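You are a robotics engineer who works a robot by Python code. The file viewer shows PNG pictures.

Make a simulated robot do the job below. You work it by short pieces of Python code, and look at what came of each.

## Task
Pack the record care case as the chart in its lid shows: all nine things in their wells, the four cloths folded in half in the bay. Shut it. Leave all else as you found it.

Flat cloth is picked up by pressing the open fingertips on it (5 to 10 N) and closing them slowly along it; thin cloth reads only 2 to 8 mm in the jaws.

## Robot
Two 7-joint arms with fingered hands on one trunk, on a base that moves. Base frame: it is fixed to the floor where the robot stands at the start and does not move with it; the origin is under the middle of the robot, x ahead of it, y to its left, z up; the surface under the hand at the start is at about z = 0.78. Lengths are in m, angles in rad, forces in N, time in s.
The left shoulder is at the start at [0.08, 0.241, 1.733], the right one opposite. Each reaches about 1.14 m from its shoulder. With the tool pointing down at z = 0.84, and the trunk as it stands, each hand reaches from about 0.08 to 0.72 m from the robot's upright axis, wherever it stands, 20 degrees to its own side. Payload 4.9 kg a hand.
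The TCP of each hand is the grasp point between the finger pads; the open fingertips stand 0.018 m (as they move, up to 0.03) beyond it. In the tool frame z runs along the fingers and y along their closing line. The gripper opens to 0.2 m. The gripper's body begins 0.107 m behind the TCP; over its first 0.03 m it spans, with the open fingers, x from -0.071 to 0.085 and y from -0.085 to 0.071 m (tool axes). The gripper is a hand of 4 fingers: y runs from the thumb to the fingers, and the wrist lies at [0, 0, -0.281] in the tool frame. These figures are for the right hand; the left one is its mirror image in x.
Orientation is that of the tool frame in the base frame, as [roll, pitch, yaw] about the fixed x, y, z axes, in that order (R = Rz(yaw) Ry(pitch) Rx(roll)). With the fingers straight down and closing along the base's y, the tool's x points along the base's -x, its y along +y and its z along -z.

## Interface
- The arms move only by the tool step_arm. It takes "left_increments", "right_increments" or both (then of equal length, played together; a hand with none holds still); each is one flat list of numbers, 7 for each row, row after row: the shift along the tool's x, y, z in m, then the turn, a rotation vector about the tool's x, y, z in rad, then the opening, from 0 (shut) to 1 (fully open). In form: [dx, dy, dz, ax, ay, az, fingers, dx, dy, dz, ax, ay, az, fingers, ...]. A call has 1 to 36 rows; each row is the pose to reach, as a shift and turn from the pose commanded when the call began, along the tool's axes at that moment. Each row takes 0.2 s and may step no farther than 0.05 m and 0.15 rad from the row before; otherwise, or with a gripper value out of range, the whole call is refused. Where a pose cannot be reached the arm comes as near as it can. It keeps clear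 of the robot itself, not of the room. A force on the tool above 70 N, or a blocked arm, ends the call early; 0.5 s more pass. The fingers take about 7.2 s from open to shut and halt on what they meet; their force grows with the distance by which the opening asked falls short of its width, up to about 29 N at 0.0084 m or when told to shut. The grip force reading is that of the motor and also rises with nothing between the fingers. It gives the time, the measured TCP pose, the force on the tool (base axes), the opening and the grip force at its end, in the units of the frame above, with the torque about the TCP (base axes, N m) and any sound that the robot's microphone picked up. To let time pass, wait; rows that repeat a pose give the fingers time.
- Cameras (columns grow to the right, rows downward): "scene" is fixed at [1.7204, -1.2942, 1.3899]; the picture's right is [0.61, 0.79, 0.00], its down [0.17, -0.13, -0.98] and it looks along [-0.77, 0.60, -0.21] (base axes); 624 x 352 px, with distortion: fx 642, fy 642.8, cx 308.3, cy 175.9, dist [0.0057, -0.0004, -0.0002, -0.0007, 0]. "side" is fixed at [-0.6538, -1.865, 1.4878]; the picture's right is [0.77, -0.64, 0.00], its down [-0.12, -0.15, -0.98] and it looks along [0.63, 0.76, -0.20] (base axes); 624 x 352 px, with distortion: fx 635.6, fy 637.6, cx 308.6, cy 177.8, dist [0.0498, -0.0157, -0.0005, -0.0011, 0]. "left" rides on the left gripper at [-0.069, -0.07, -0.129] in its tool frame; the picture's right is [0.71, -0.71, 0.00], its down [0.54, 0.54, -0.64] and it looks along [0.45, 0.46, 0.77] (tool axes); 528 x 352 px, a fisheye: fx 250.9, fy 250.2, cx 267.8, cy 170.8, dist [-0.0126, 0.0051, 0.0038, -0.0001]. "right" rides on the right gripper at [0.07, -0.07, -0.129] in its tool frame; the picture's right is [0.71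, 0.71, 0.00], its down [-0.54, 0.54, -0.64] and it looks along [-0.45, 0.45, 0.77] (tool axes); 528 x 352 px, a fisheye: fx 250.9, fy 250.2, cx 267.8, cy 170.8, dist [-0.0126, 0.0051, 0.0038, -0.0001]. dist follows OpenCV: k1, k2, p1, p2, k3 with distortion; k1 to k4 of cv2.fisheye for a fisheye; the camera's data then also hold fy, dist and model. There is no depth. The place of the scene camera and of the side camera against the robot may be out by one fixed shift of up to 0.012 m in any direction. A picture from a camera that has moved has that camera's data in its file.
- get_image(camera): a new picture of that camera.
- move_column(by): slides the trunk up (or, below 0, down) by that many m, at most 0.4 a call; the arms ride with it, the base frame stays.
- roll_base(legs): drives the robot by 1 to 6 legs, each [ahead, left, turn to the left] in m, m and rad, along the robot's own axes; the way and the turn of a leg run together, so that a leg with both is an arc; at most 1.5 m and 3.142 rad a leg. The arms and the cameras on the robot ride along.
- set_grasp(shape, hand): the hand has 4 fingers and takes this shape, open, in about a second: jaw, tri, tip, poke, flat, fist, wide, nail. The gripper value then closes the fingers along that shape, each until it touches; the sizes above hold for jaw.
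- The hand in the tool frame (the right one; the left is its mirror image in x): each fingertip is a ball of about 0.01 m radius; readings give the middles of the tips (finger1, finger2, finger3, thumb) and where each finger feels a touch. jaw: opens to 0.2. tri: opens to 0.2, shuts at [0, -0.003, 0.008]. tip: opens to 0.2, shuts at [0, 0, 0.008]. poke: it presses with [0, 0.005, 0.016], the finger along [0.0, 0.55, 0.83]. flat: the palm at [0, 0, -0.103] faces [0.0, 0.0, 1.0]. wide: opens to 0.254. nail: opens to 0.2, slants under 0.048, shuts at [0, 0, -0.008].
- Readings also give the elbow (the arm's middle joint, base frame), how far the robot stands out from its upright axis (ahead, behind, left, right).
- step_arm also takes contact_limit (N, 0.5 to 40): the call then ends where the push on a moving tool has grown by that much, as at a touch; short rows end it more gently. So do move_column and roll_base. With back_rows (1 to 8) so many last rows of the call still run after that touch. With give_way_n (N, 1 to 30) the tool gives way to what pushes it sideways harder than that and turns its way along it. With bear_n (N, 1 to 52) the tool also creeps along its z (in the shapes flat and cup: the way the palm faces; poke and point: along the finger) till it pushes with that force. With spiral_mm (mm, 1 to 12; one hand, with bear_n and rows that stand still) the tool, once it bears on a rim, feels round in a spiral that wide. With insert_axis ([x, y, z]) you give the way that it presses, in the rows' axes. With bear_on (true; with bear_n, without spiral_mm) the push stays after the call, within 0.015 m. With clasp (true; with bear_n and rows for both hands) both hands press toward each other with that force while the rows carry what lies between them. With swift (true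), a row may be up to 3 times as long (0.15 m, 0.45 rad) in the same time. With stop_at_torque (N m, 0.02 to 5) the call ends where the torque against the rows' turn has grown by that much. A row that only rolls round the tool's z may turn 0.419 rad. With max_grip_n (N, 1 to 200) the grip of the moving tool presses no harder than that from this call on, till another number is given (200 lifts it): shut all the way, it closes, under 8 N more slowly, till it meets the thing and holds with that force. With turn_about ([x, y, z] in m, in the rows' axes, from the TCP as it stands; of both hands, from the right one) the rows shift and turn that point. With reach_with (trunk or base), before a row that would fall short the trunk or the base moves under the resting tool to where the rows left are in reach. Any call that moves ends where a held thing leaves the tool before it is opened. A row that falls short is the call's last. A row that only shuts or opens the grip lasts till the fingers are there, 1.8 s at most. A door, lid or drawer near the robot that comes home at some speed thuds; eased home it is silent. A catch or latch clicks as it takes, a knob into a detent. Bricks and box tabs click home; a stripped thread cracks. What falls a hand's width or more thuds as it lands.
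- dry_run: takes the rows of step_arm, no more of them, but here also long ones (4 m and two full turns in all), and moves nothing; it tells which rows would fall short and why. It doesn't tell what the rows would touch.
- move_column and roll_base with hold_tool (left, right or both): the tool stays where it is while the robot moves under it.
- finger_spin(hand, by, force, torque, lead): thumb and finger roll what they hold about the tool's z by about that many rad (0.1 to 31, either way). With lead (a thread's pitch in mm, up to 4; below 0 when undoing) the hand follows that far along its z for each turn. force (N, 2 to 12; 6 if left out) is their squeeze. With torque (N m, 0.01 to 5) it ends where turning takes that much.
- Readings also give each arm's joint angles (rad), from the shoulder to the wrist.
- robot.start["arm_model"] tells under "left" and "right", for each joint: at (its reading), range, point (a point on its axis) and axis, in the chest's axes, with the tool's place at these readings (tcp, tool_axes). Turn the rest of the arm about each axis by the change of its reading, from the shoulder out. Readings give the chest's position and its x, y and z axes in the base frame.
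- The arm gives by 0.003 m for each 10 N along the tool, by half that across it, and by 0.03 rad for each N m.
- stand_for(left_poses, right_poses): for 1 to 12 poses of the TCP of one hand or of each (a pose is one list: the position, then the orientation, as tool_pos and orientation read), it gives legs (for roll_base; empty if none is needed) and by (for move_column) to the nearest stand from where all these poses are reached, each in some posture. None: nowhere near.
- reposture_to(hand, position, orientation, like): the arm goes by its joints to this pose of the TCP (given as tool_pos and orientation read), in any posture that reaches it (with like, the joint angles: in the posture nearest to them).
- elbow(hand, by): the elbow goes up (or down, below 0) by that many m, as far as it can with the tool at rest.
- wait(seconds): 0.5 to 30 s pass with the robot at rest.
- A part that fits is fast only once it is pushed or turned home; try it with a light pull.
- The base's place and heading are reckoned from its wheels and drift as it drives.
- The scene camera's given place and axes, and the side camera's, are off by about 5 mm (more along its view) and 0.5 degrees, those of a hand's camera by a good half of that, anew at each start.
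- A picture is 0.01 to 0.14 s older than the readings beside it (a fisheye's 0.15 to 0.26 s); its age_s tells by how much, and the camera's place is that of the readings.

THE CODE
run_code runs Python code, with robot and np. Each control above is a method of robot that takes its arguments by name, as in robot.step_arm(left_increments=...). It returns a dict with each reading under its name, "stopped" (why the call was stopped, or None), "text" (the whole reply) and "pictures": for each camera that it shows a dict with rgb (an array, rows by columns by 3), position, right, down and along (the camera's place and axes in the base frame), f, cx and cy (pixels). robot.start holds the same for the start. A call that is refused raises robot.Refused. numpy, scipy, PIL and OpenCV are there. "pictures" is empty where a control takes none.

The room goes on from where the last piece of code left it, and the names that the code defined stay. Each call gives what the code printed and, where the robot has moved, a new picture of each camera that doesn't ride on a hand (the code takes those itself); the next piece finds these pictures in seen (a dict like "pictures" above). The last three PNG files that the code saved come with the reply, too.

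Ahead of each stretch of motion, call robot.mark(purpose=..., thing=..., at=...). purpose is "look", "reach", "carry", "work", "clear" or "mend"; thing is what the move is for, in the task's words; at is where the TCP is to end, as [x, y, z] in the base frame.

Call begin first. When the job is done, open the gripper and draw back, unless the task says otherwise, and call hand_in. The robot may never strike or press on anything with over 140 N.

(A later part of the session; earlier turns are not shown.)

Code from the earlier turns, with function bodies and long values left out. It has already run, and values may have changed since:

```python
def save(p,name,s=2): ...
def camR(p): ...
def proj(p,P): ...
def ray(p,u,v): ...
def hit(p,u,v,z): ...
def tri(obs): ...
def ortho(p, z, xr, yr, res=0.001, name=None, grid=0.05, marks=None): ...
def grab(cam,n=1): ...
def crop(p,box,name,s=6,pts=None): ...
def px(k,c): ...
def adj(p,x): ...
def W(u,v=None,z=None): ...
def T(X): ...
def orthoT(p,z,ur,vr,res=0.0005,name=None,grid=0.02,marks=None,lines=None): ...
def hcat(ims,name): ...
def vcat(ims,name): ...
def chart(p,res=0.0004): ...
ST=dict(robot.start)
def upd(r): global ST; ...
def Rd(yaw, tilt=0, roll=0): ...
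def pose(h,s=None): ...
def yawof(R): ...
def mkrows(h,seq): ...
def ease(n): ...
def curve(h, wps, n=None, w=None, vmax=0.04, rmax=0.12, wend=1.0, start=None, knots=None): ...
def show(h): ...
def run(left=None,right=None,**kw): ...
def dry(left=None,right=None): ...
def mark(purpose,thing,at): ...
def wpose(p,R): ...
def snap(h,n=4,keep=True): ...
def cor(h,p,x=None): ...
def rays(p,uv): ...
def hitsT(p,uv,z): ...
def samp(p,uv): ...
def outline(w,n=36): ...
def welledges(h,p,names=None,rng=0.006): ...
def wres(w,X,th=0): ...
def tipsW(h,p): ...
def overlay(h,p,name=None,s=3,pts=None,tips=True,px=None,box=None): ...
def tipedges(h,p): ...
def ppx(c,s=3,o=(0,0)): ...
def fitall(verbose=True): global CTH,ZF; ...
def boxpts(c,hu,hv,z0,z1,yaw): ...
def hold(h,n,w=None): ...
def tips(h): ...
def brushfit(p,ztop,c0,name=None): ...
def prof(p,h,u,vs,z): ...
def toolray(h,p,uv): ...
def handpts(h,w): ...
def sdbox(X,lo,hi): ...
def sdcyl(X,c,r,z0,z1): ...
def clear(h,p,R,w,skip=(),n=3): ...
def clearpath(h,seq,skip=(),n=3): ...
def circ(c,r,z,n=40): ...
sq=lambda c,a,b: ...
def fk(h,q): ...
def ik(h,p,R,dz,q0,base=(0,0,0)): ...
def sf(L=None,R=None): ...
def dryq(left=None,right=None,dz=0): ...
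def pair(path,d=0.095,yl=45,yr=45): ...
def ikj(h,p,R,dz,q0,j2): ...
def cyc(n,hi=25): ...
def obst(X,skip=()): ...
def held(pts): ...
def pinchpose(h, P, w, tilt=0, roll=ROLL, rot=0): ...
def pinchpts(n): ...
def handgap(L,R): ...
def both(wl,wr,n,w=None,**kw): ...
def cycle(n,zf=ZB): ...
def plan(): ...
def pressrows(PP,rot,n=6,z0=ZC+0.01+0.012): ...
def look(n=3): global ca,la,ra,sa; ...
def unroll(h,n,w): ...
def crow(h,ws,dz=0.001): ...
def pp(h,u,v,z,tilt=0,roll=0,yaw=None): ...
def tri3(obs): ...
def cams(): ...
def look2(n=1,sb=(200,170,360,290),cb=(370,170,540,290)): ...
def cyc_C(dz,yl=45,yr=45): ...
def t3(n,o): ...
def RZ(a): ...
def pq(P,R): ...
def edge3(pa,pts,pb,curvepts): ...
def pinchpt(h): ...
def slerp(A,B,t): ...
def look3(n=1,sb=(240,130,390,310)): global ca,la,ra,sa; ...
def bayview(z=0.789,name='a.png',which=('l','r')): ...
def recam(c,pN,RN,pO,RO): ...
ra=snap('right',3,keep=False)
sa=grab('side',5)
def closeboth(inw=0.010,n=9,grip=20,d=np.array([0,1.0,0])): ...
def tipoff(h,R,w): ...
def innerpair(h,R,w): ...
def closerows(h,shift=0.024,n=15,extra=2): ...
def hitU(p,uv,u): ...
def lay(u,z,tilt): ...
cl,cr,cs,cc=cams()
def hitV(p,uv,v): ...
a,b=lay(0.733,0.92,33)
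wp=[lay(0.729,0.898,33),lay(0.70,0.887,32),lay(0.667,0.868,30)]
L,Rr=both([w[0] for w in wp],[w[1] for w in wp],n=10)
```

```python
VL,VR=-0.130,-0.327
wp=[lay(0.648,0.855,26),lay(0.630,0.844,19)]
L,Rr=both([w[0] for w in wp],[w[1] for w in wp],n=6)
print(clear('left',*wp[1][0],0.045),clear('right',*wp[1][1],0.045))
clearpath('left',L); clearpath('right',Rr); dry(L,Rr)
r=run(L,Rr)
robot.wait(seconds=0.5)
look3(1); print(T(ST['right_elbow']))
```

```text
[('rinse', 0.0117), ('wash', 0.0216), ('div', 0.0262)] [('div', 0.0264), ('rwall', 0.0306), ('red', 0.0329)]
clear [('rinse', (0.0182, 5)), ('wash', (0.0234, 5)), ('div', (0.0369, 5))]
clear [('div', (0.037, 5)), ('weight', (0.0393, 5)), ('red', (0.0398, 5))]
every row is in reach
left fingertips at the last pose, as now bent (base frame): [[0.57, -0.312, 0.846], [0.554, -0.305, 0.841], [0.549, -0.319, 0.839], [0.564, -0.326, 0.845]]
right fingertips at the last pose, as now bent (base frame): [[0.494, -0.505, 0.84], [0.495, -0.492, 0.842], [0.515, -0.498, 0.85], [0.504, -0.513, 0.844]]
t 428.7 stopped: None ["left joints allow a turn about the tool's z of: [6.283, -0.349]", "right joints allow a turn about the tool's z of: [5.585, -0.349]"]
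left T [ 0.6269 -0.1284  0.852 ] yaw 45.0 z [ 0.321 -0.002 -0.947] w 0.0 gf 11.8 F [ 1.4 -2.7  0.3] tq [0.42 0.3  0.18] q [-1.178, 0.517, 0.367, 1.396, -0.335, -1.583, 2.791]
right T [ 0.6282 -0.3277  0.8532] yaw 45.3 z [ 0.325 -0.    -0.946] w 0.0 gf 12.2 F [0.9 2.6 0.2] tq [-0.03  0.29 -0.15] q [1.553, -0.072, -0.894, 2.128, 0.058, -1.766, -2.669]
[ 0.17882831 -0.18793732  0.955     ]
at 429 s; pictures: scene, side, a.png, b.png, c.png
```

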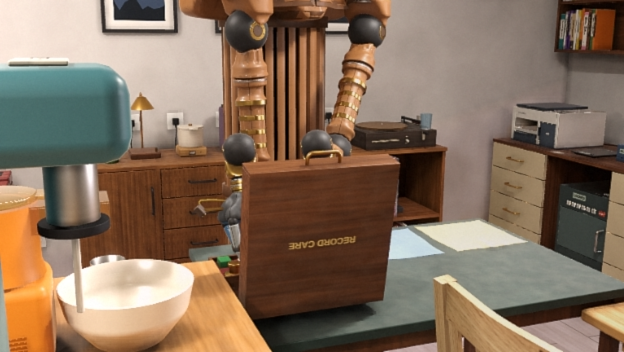

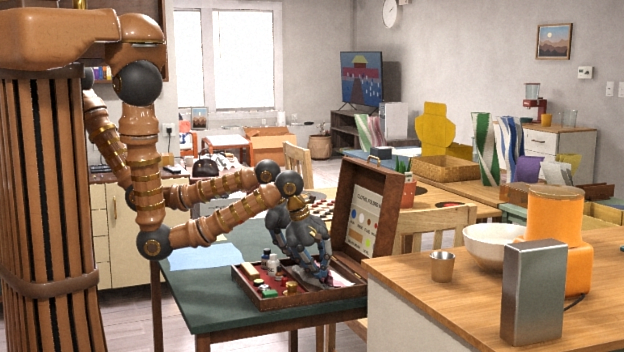

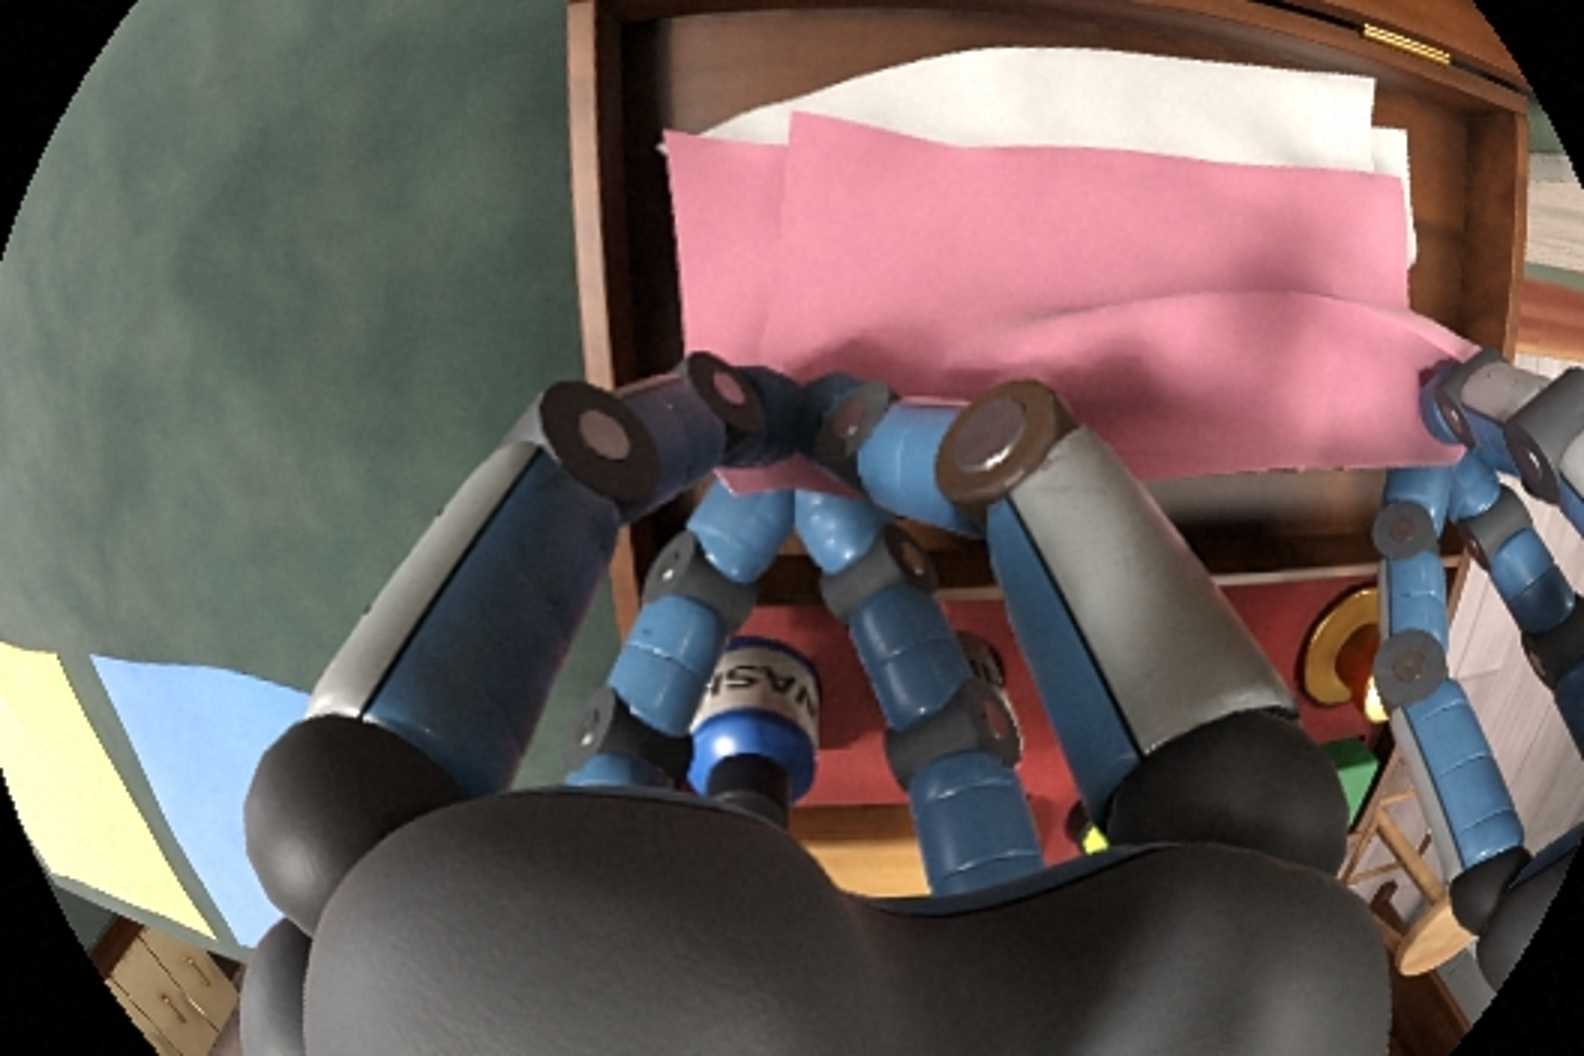

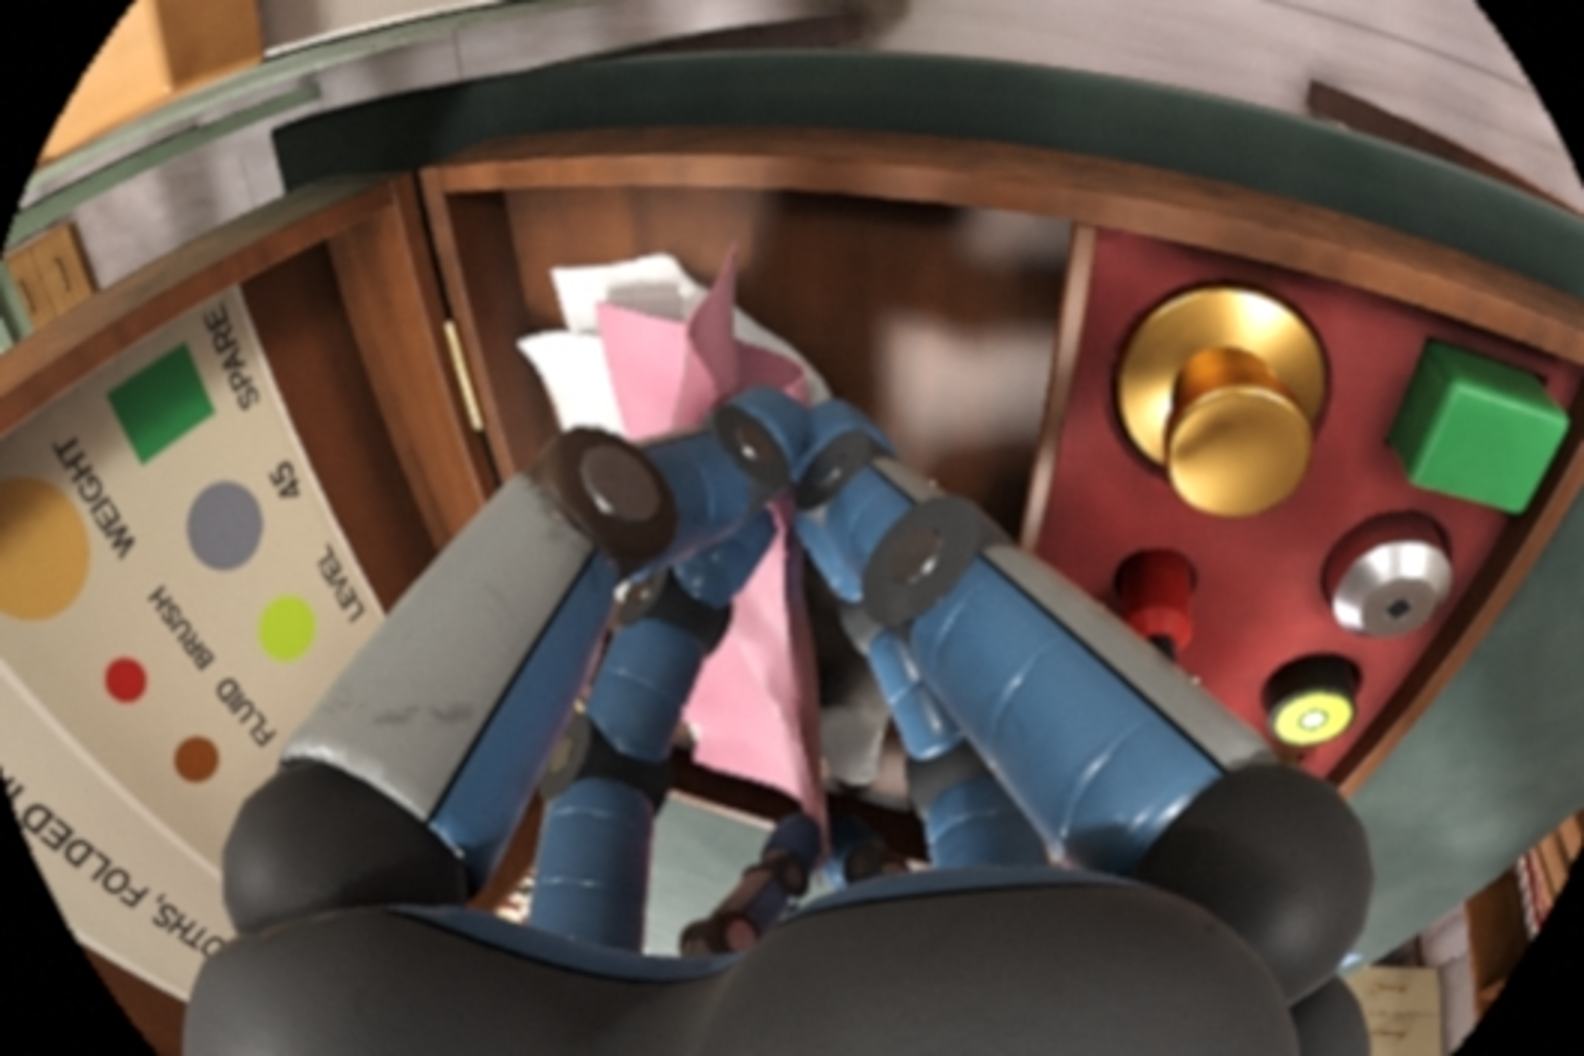

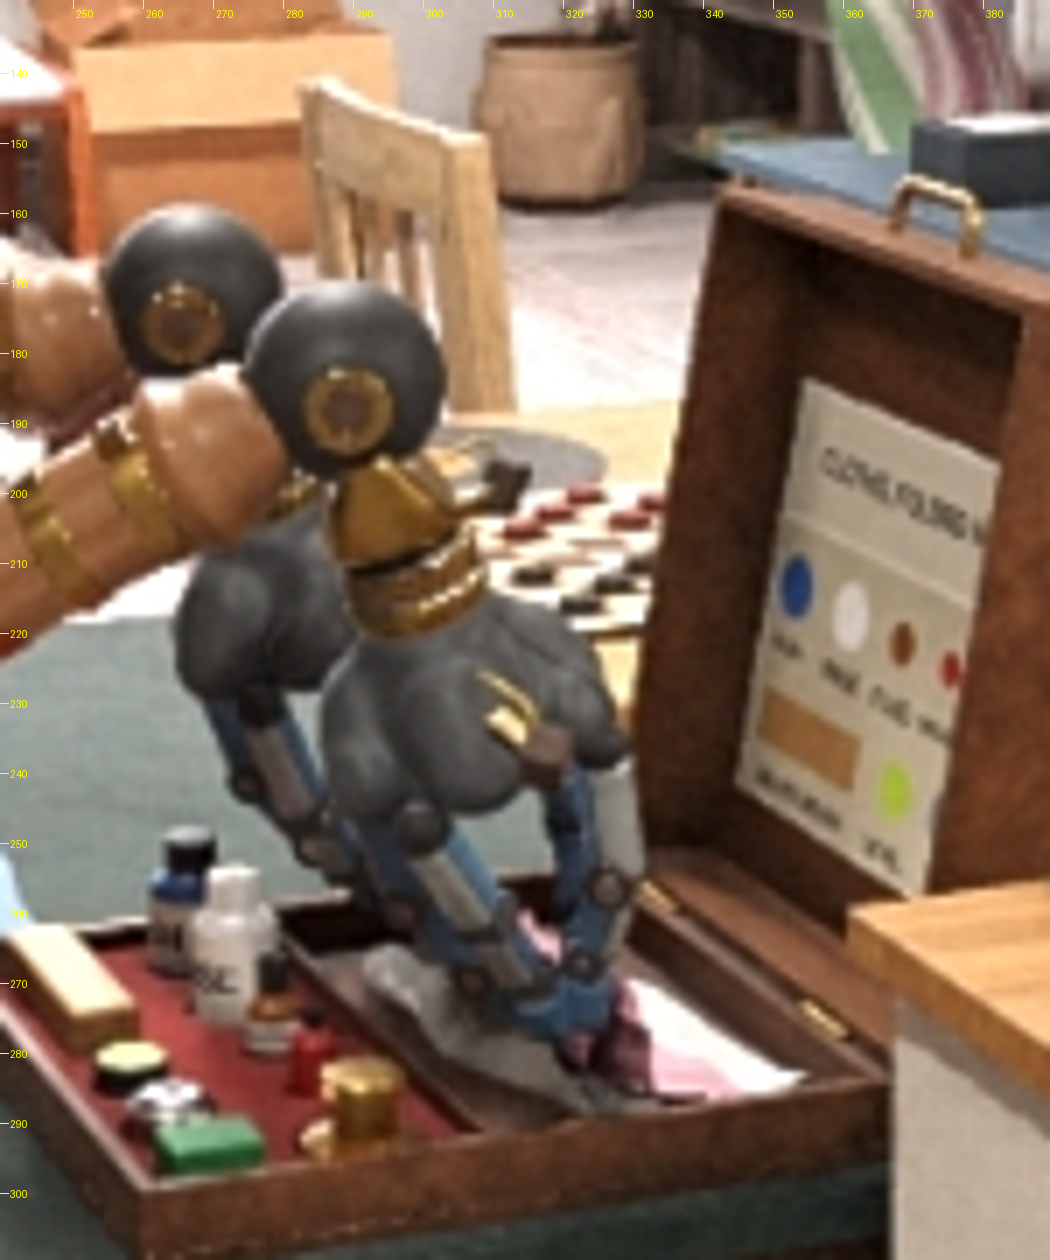

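```python
mark('clear','pink cloth',(0.635,-0.13,0.90))
r=run(hold('left',2,0.045),hold('right',2,0.045))
robot.wait(seconds=0.5)
look3(1)
```

```text
t 431.0 stopped: None ["left joints allow a turn about the tool's z of: [6.283, -0.349]", "right joints allow a turn about the tool's z of: [5.585, -0.349]"]
left T [ 0.6271 -0.1281  0.8519] yaw 45.0 z [ 0.321 -0.002 -0.947] w 0.0437 gf 0.1 F [ 1.4 -0.7  0.2] tq [0.39 0.29 0.19] q [-1.178, 0.517, 0.365, 1.396, -0.335, -1.585, 2.791]
right T [ 0.6284 -0.3258  0.8527] yaw 45.3 z [ 0.325 -0.    -0.946] w 0.0451 gf 0.1 F [1.  0.8 1.1] tq [-0.1   0.37 -0.14] q [1.55, -0.073, -0.894, 2.128, 0.056, -1.766, -2.667]
at 432 s; pictures: scene, side, a.png, b.png, c.png
```

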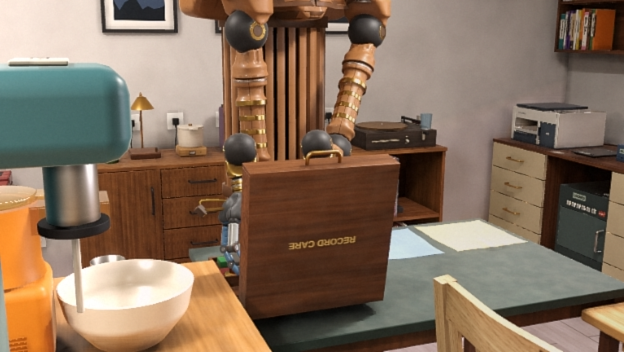

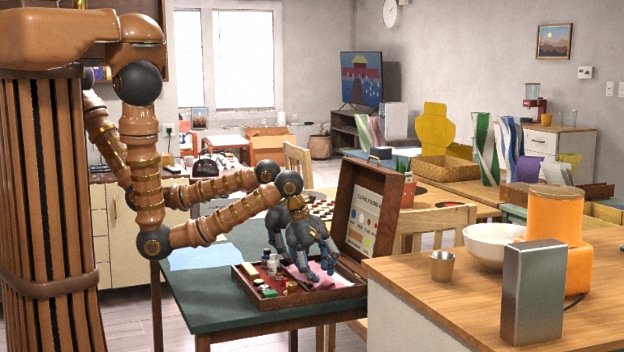

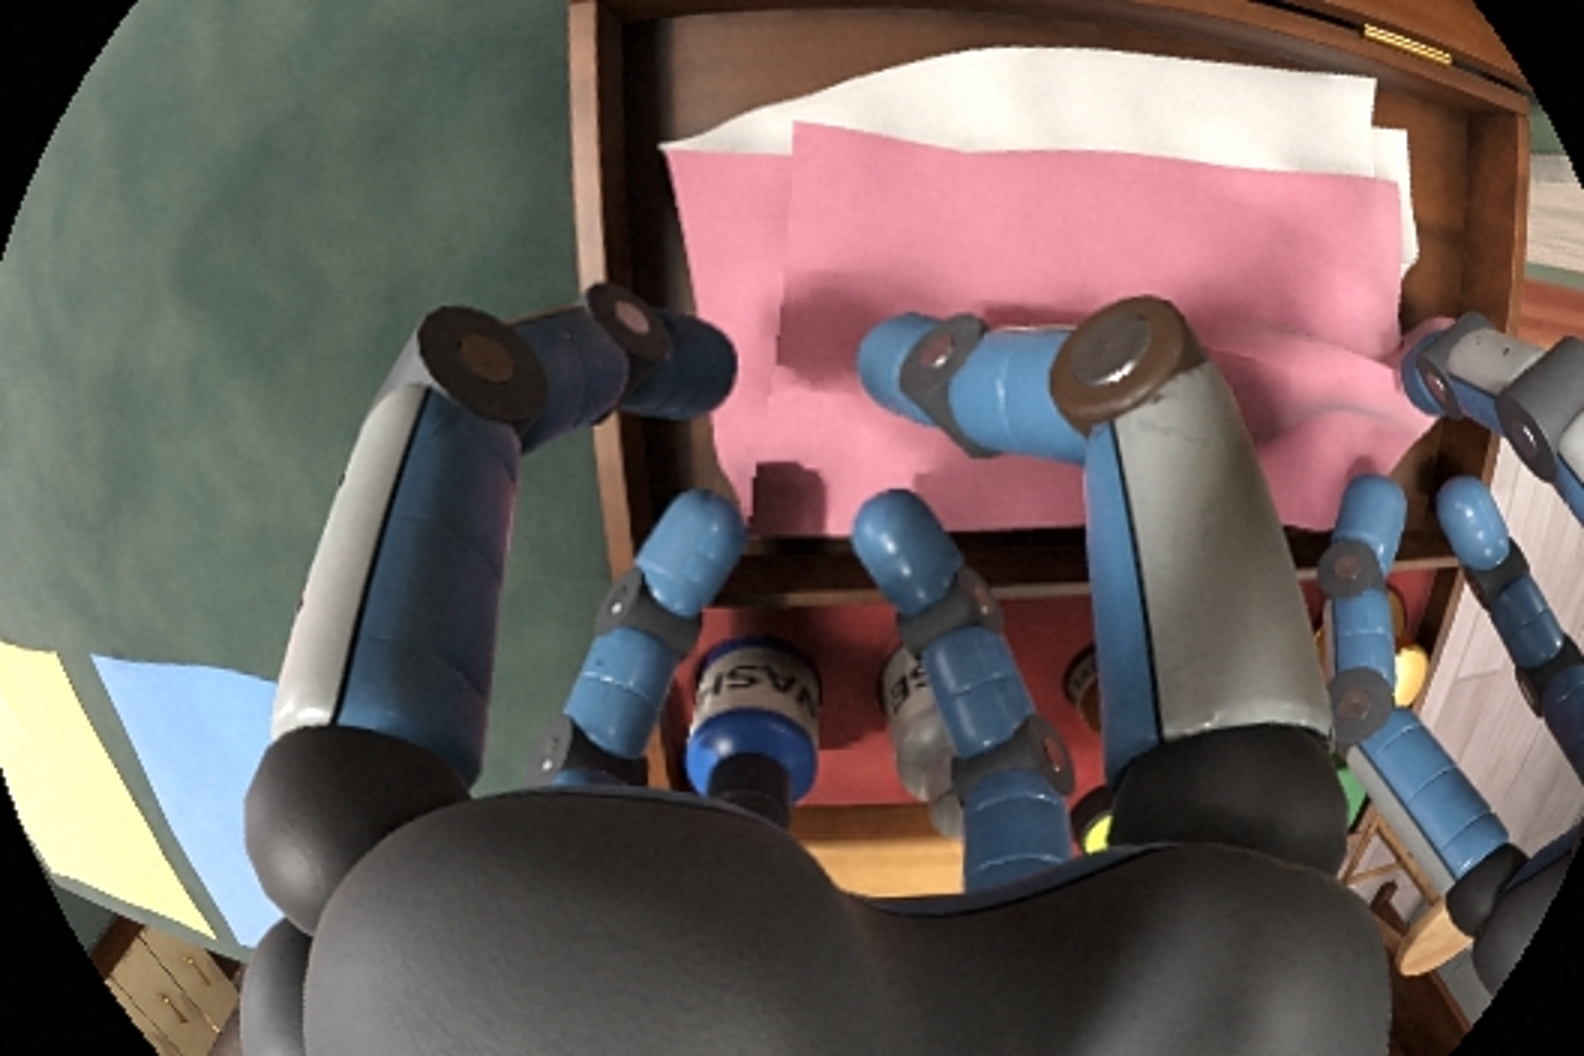

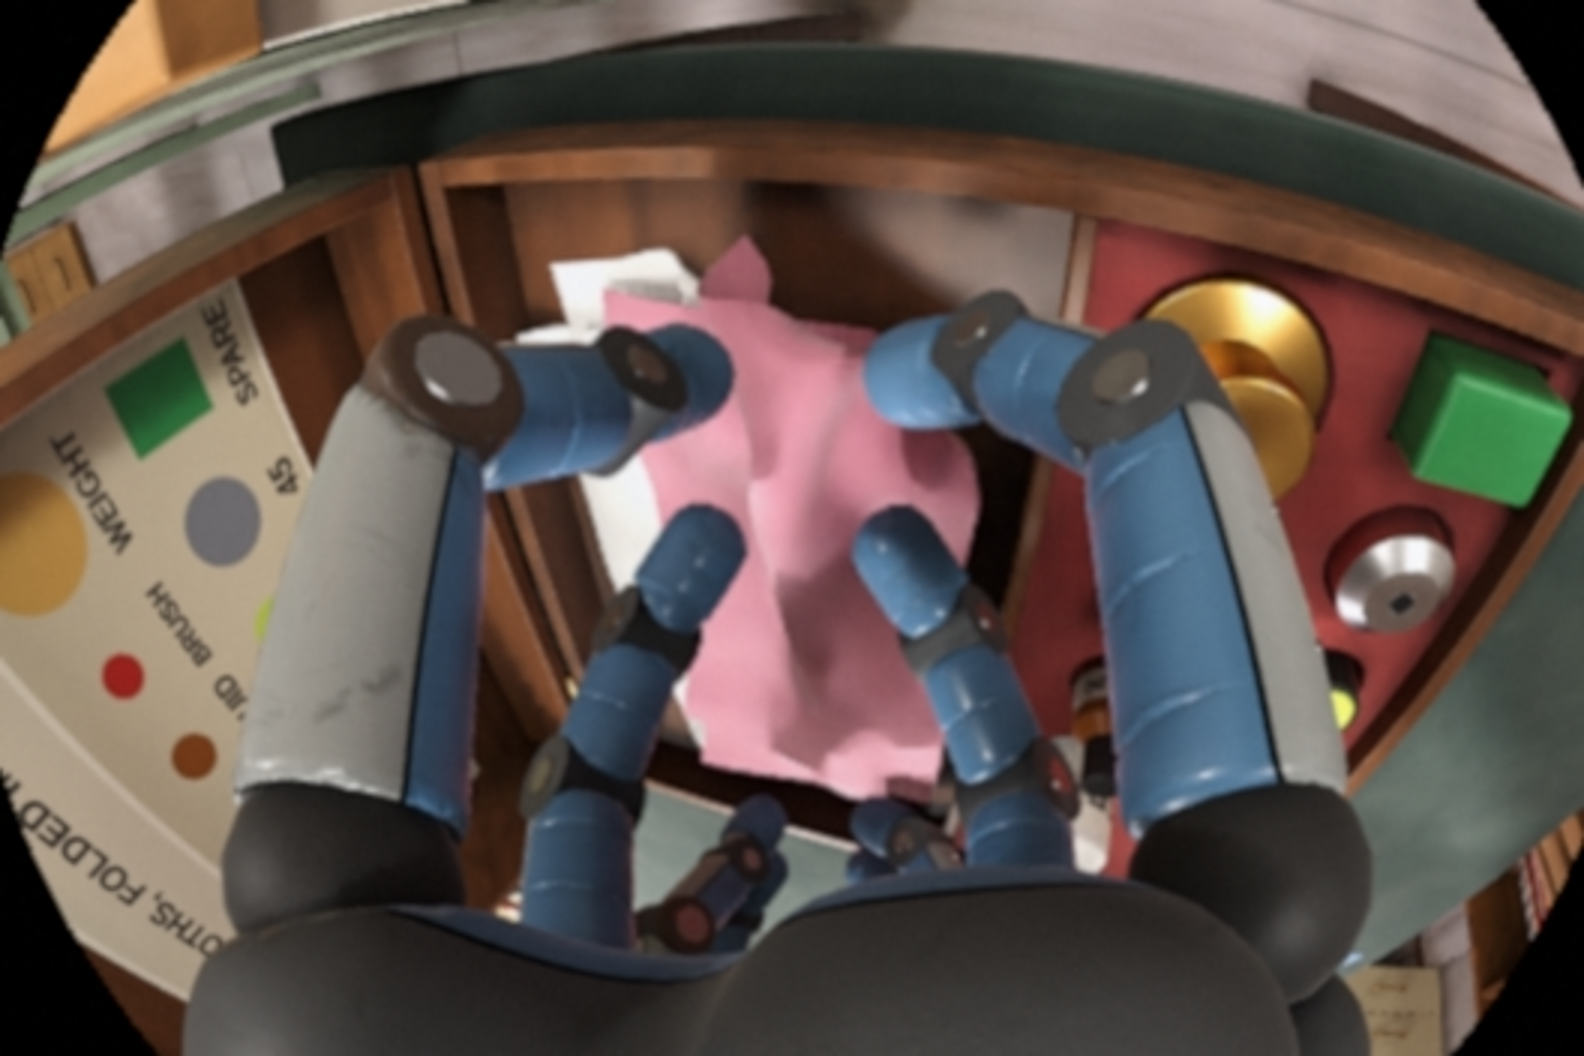

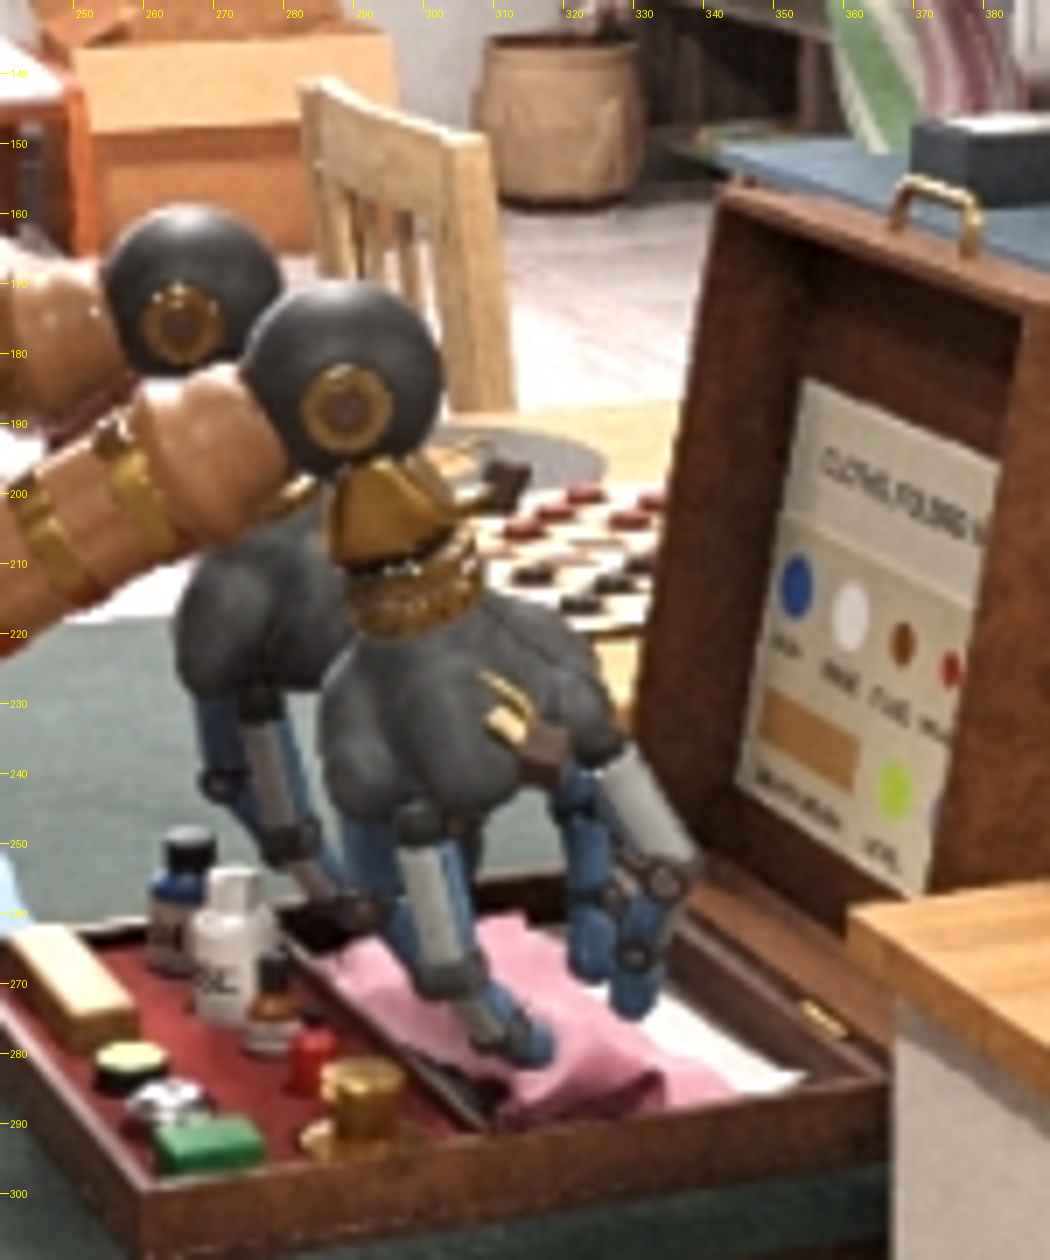

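```python
look3(3,sb=(275,245,365,300)); ca=grab('scene',1)
cl,cr,cs,cc=cams()
bayview(0.80,'a.png')
def stretch(p,box,name,s,lo=None):
    q=dict(p); a=p['rgb'].astype(float)[box[1]:box[3],box[0]:box[2]]
    g=p['rgb'].astype(float)[...,1]; m=(a[...,0]>a[...,1]+20)&(a[...,2]>a[...,1])
    l,h=np.percentile(a[...,1][m],[2,99.5]); q['rgb']=np.repeat(np.clip((g-l)/(h-l)*255,0,255)[...,None],3,2).astype(np.uint8)
    crop(q,box,name,s)
stretch(la,(200,20,510,190),'b.png',5)
crop(sa,(275,245,365,300),'c.png',16)
```

```text
at 432 s; pictures: a.png, b.png, c.png
```

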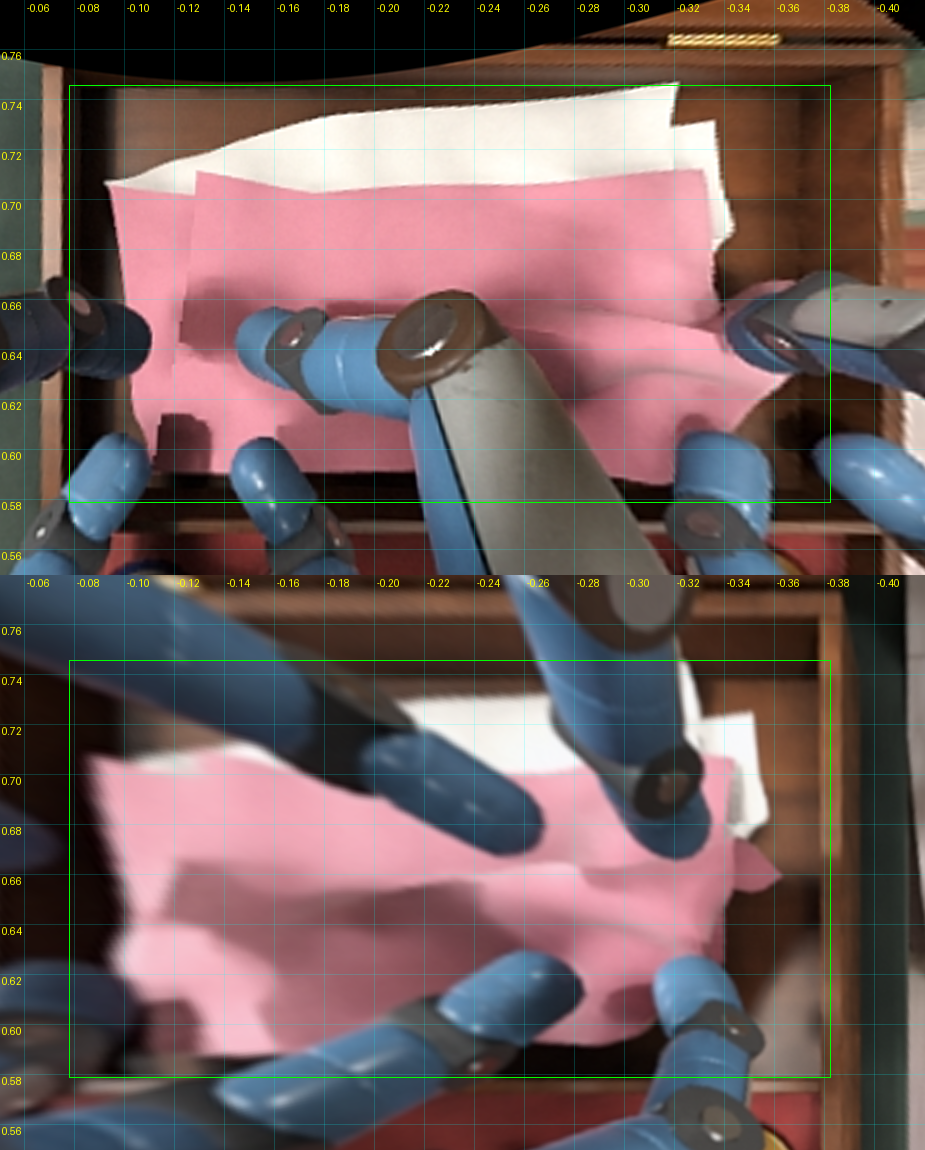

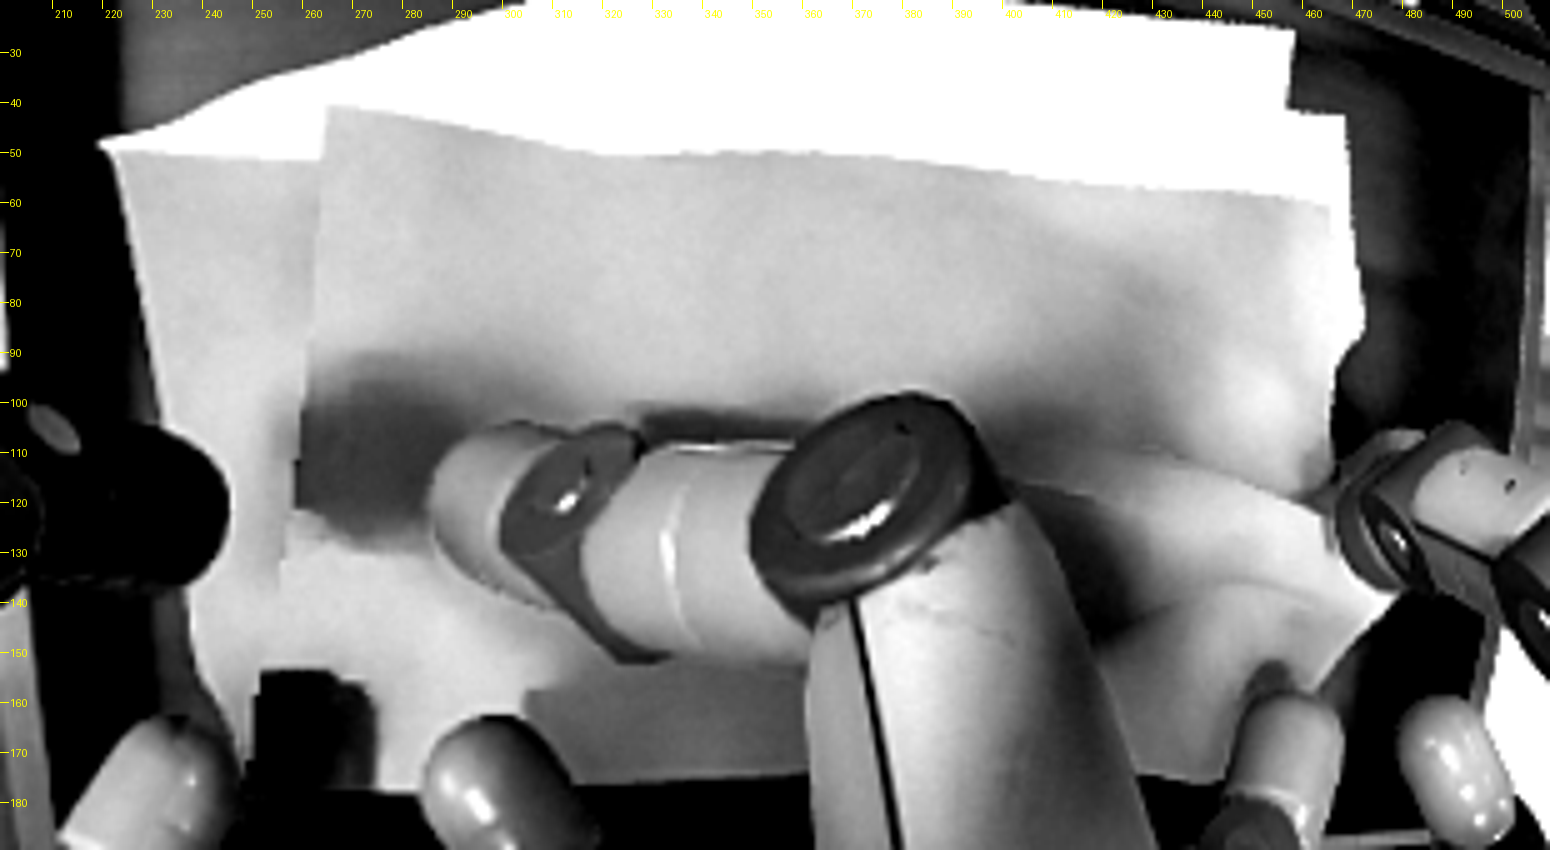

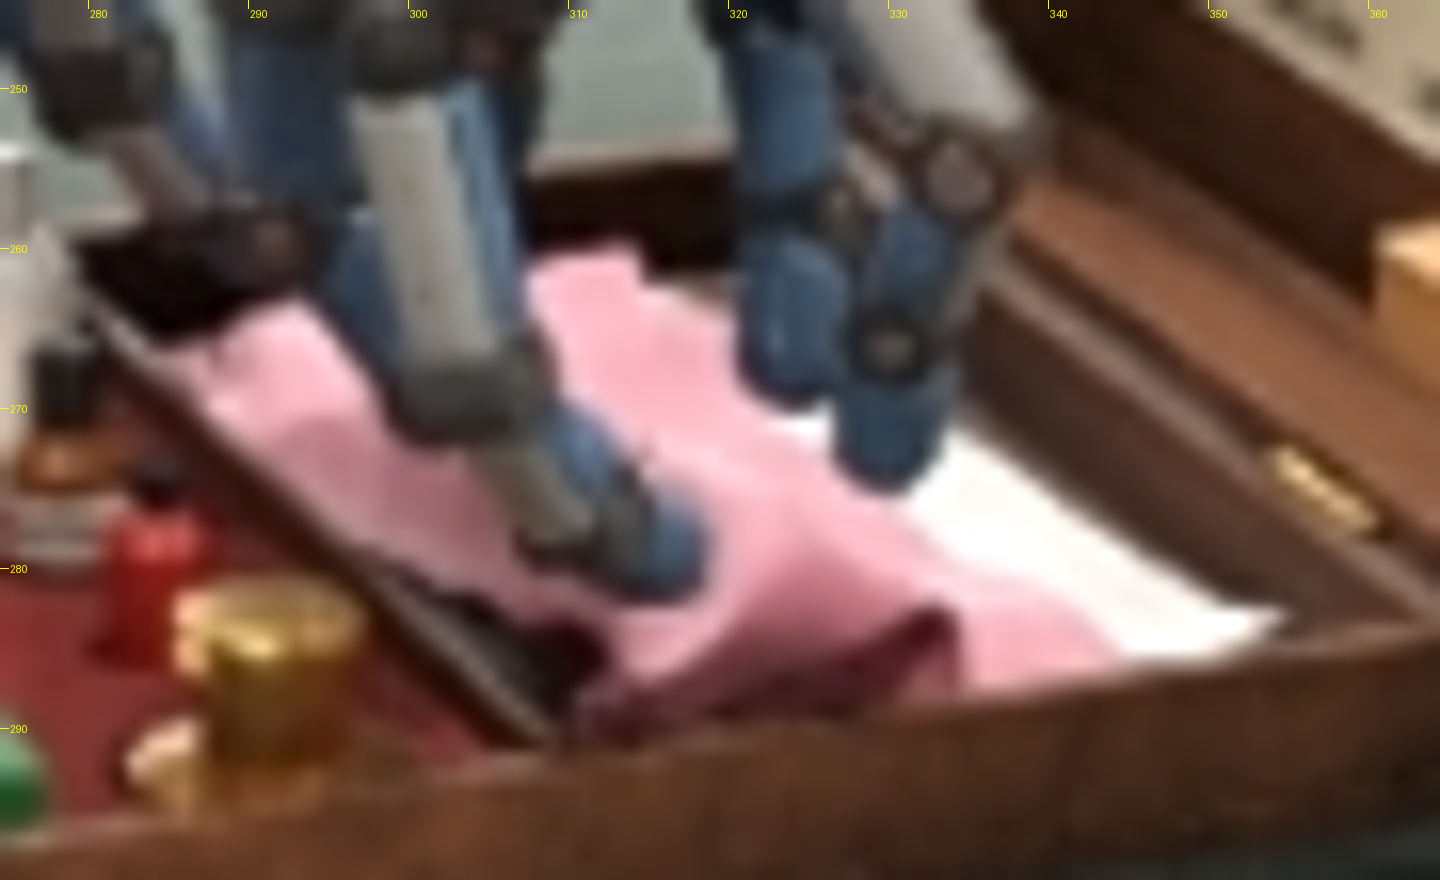

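```python
stretch(ra,(185,65,345,275),'a.png',6)
crop(ra,(185,65,345,205),'b.png',9)
for nm,obs in [('shoulder end',[(cl,(478,137)),(cr,(280,115))]),('shoulder end S',[(cl,(478,137)),(cs,(317,285))]),
 ('far top',[(cr,(233,99)),(cs,(333,282.3))]),('far top2',[(cl,(483,106)),(cr,(233,99))]),('far top3',[(cl,(483,106)),(cs,(333,282.3))]),
 ('apex',[(cr,(250.5,161)),(cs,(324,276))]),('bottom corner',[(cl,(466,60.5)),(cr,(202,97))]),('tip',[(cr,(248.5,78.5)),(cl,(484,106))])]:
    print(nm,tri3(obs))
print(hitsT(cr,[(248.5,78.5)],0.79),hitsT(cr,[(248.5,78.5)],0.80))
```

```text
shoulder end (array([ 0.6327, -0.3433,  0.8169]), [0.0036, 0.0036])
shoulder end S (array([ 0.626 , -0.3459,  0.8117]), [0.0098, 0.0098])
far top (array([ 0.666 , -0.35  ,  0.8148]), [0.0008, 0.0008])
far top2 (array([ 0.668 , -0.3495,  0.8135]), [0.0005, 0.0005])
far top3 (array([ 0.6673, -0.3484,  0.8141]), [0.0013, 0.0013])
apex (array([ 0.6574, -0.2942,  0.8163]), [0.0018, 0.0018])
bottom corner (array([ 0.7126, -0.3387,  0.792 ]), [0.0012, 0.0012])
tip (array([ 0.6639, -0.3633,  0.8006]), [0.0045, 0.0045])
[[ 0.66393354 -0.35851892  0.79      ]] [[ 0.65949899 -0.36222471  0.8       ]]
at 432 s; pictures: a.png, b.png
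```

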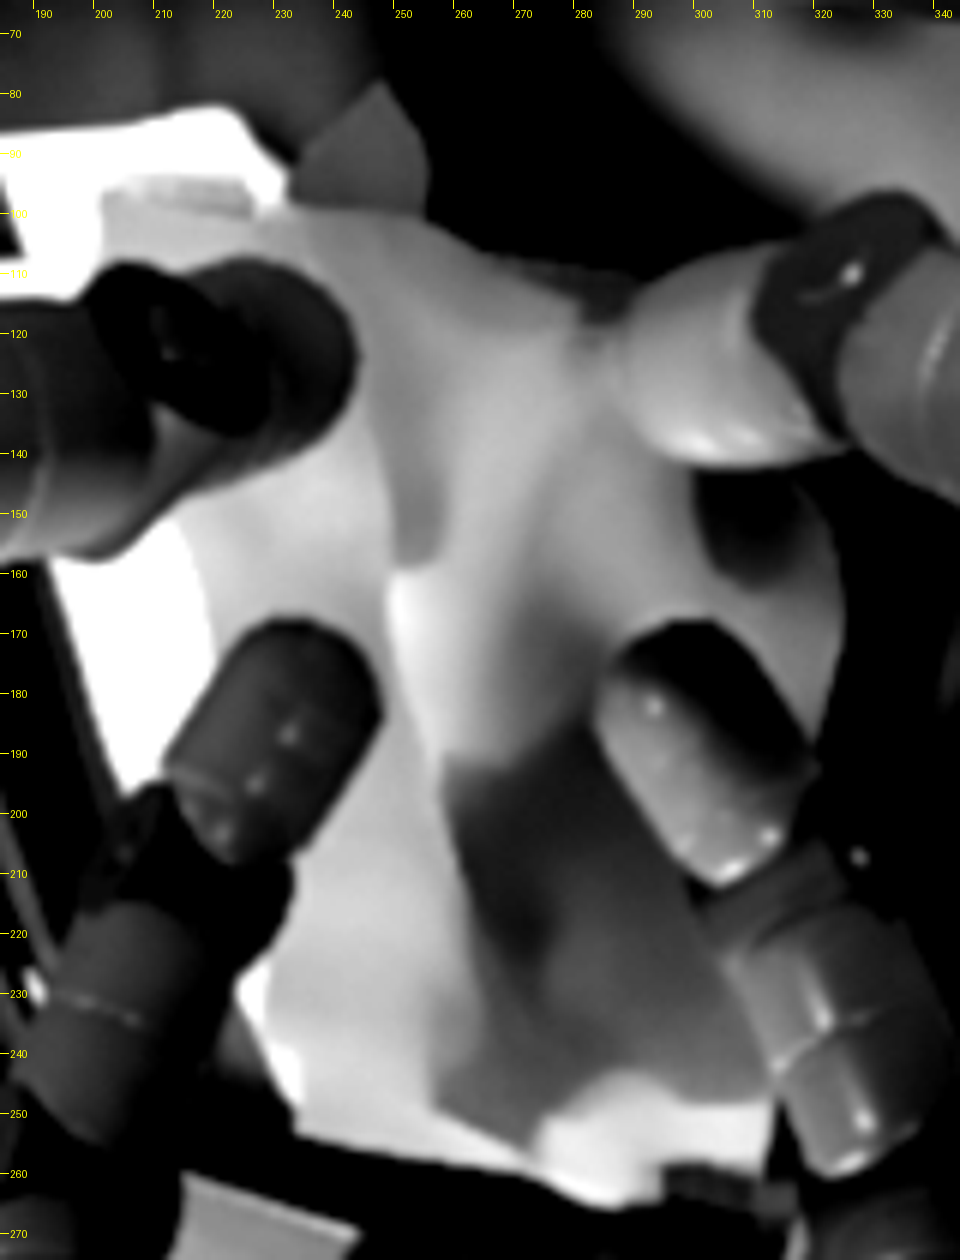

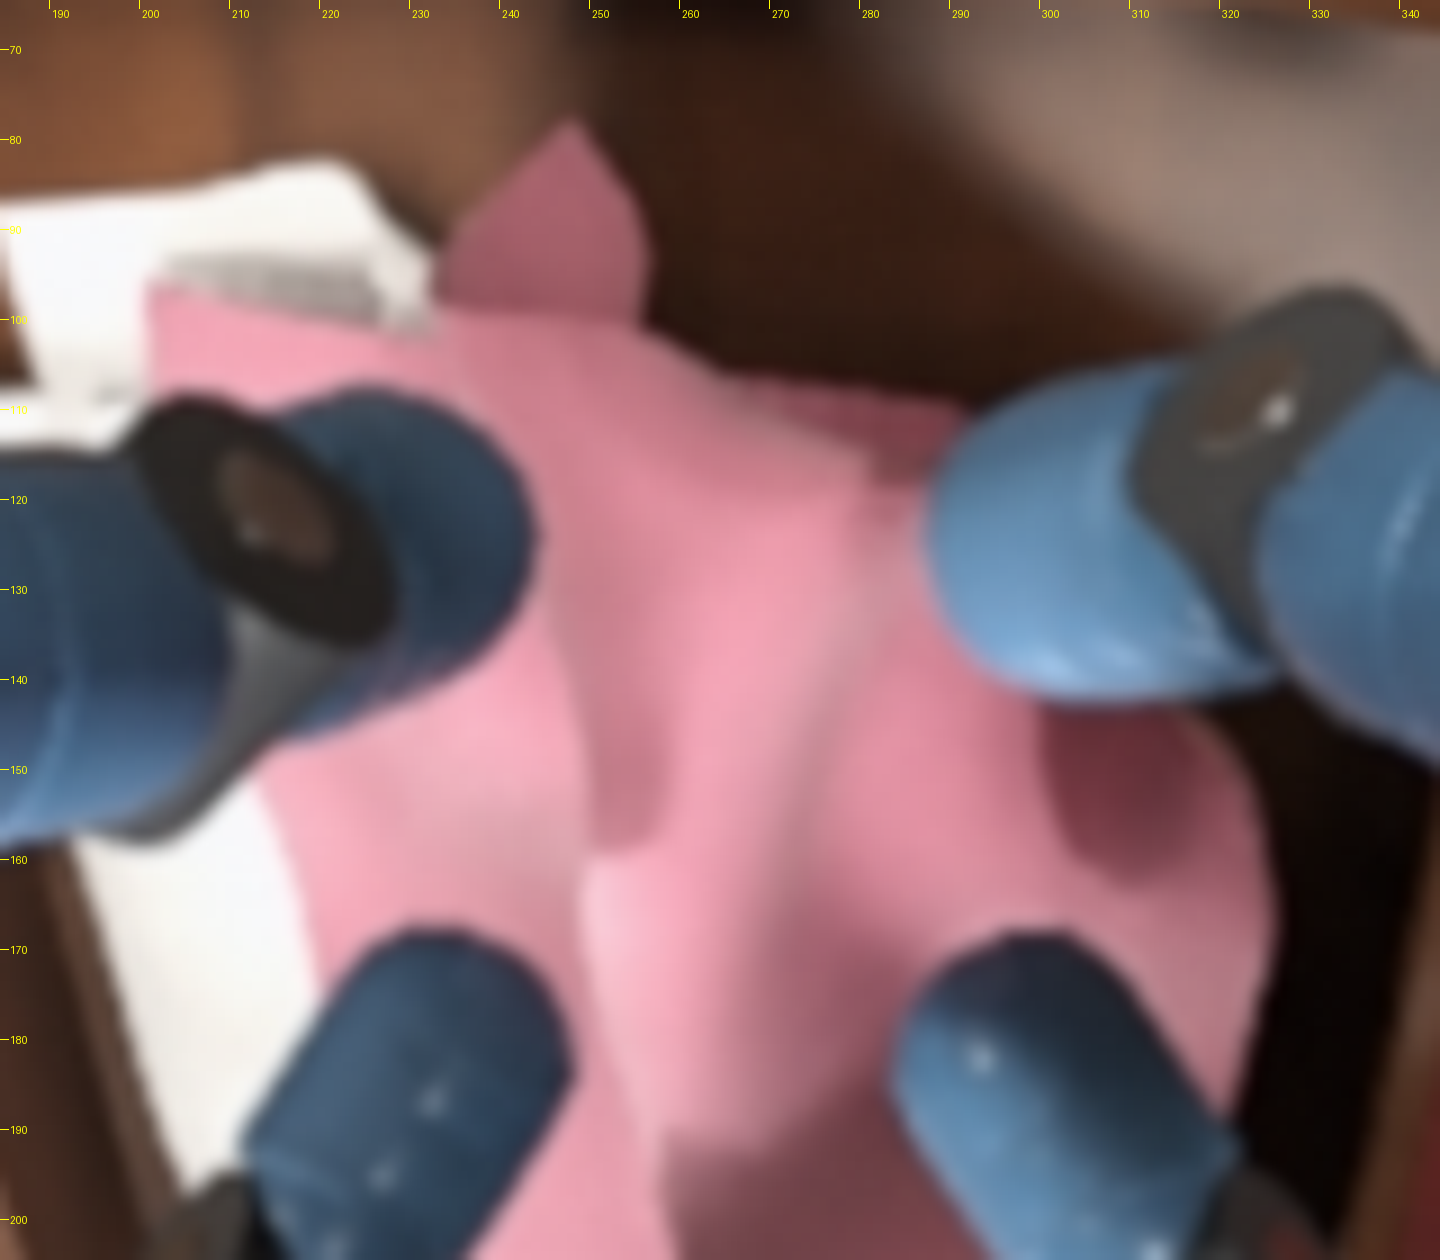

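```python
for roll in(0,-6,-10):
    for v in(-0.335,-0.331):
        a=pp('right',0.657,v,0.808,0,roll,44); print(roll,v,clear('right',*a,0.043),clear('right',*a,0.0))
a0=pp('right',0.655,-0.332,0.838,0,-4,44); a=pp('right',0.657,-0.333,0.808,0,-4,44)
pl,Rl=pose('left')
b=pp('left',0.655,-0.10,0.90,8,-5,44)
L,Rr=both([((0.635,-0.125,0.875),None),b],[a0,a],n=8)
clearpath('left',L); clearpath('right',Rr); print(handgap(L,Rr)); dry(L,Rr);
```

```text
0 -0.335 [('rwall', 0.0084), ('counter', 0.0245), ('div', 0.0348)] [('rwall', 0.0178), ('counter', 0.0334), ('div', 0.0428)]
0 -0.331 [('rwall', 0.0118), ('counter', 0.0285), ('div', 0.0348)] [('rwall', 0.0211), ('counter', 0.035), ('div', 0.0428)]
-6 -0.335 [('rwall', 0.0114), ('counter', 0.0309), ('div', 0.0338)] [('rwall', 0.0211), ('counter', 0.0393), ('div', 0.0415)]
-6 -0.331 [('rwall', 0.0151), ('div', 0.0338), ('counter', 0.0349)] [('rwall', 0.0246), ('div', 0.0415), ('counter', 0.0419)]
-10 -0.335 [('rwall', 0.0132), ('div', 0.0322), ('counter', 0.0353)] [('rwall', 0.0231), ('div', 0.0397), ('counter', 0.0435)]
-10 -0.331 [('rwall', 0.0169), ('div', 0.0322), ('counter', 0.0393)] [('rwall', 0.0266), ('div', 0.0397), ('back', 0.0473)]
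clear [('rinse', (0.0175, 0)), ('wash', (0.0264, 0)), ('lwall', (0.0296, 0))]
clear [('rwall', (0.0118, 7)), ('counter', (0.0303, 6)), ('div', (0.0322, 0))]
(0.0692, 0)
every row is in reach
left fingertips at the last pose, as now bent (base frame): [[0.621, -0.283, 0.901], [0.579, -0.269, 0.895], [0.564, -0.311, 0.898], [0.606, -0.326, 0.904]]
right fingertips at the last pose, as now bent (base frame): [[0.492, -0.534, 0.809], [0.507, -0.49, 0.806], [0.55, -0.506, 0.806], [0.536, -0.549, 0.809]]
at 432 s; pictures: scene, side
```

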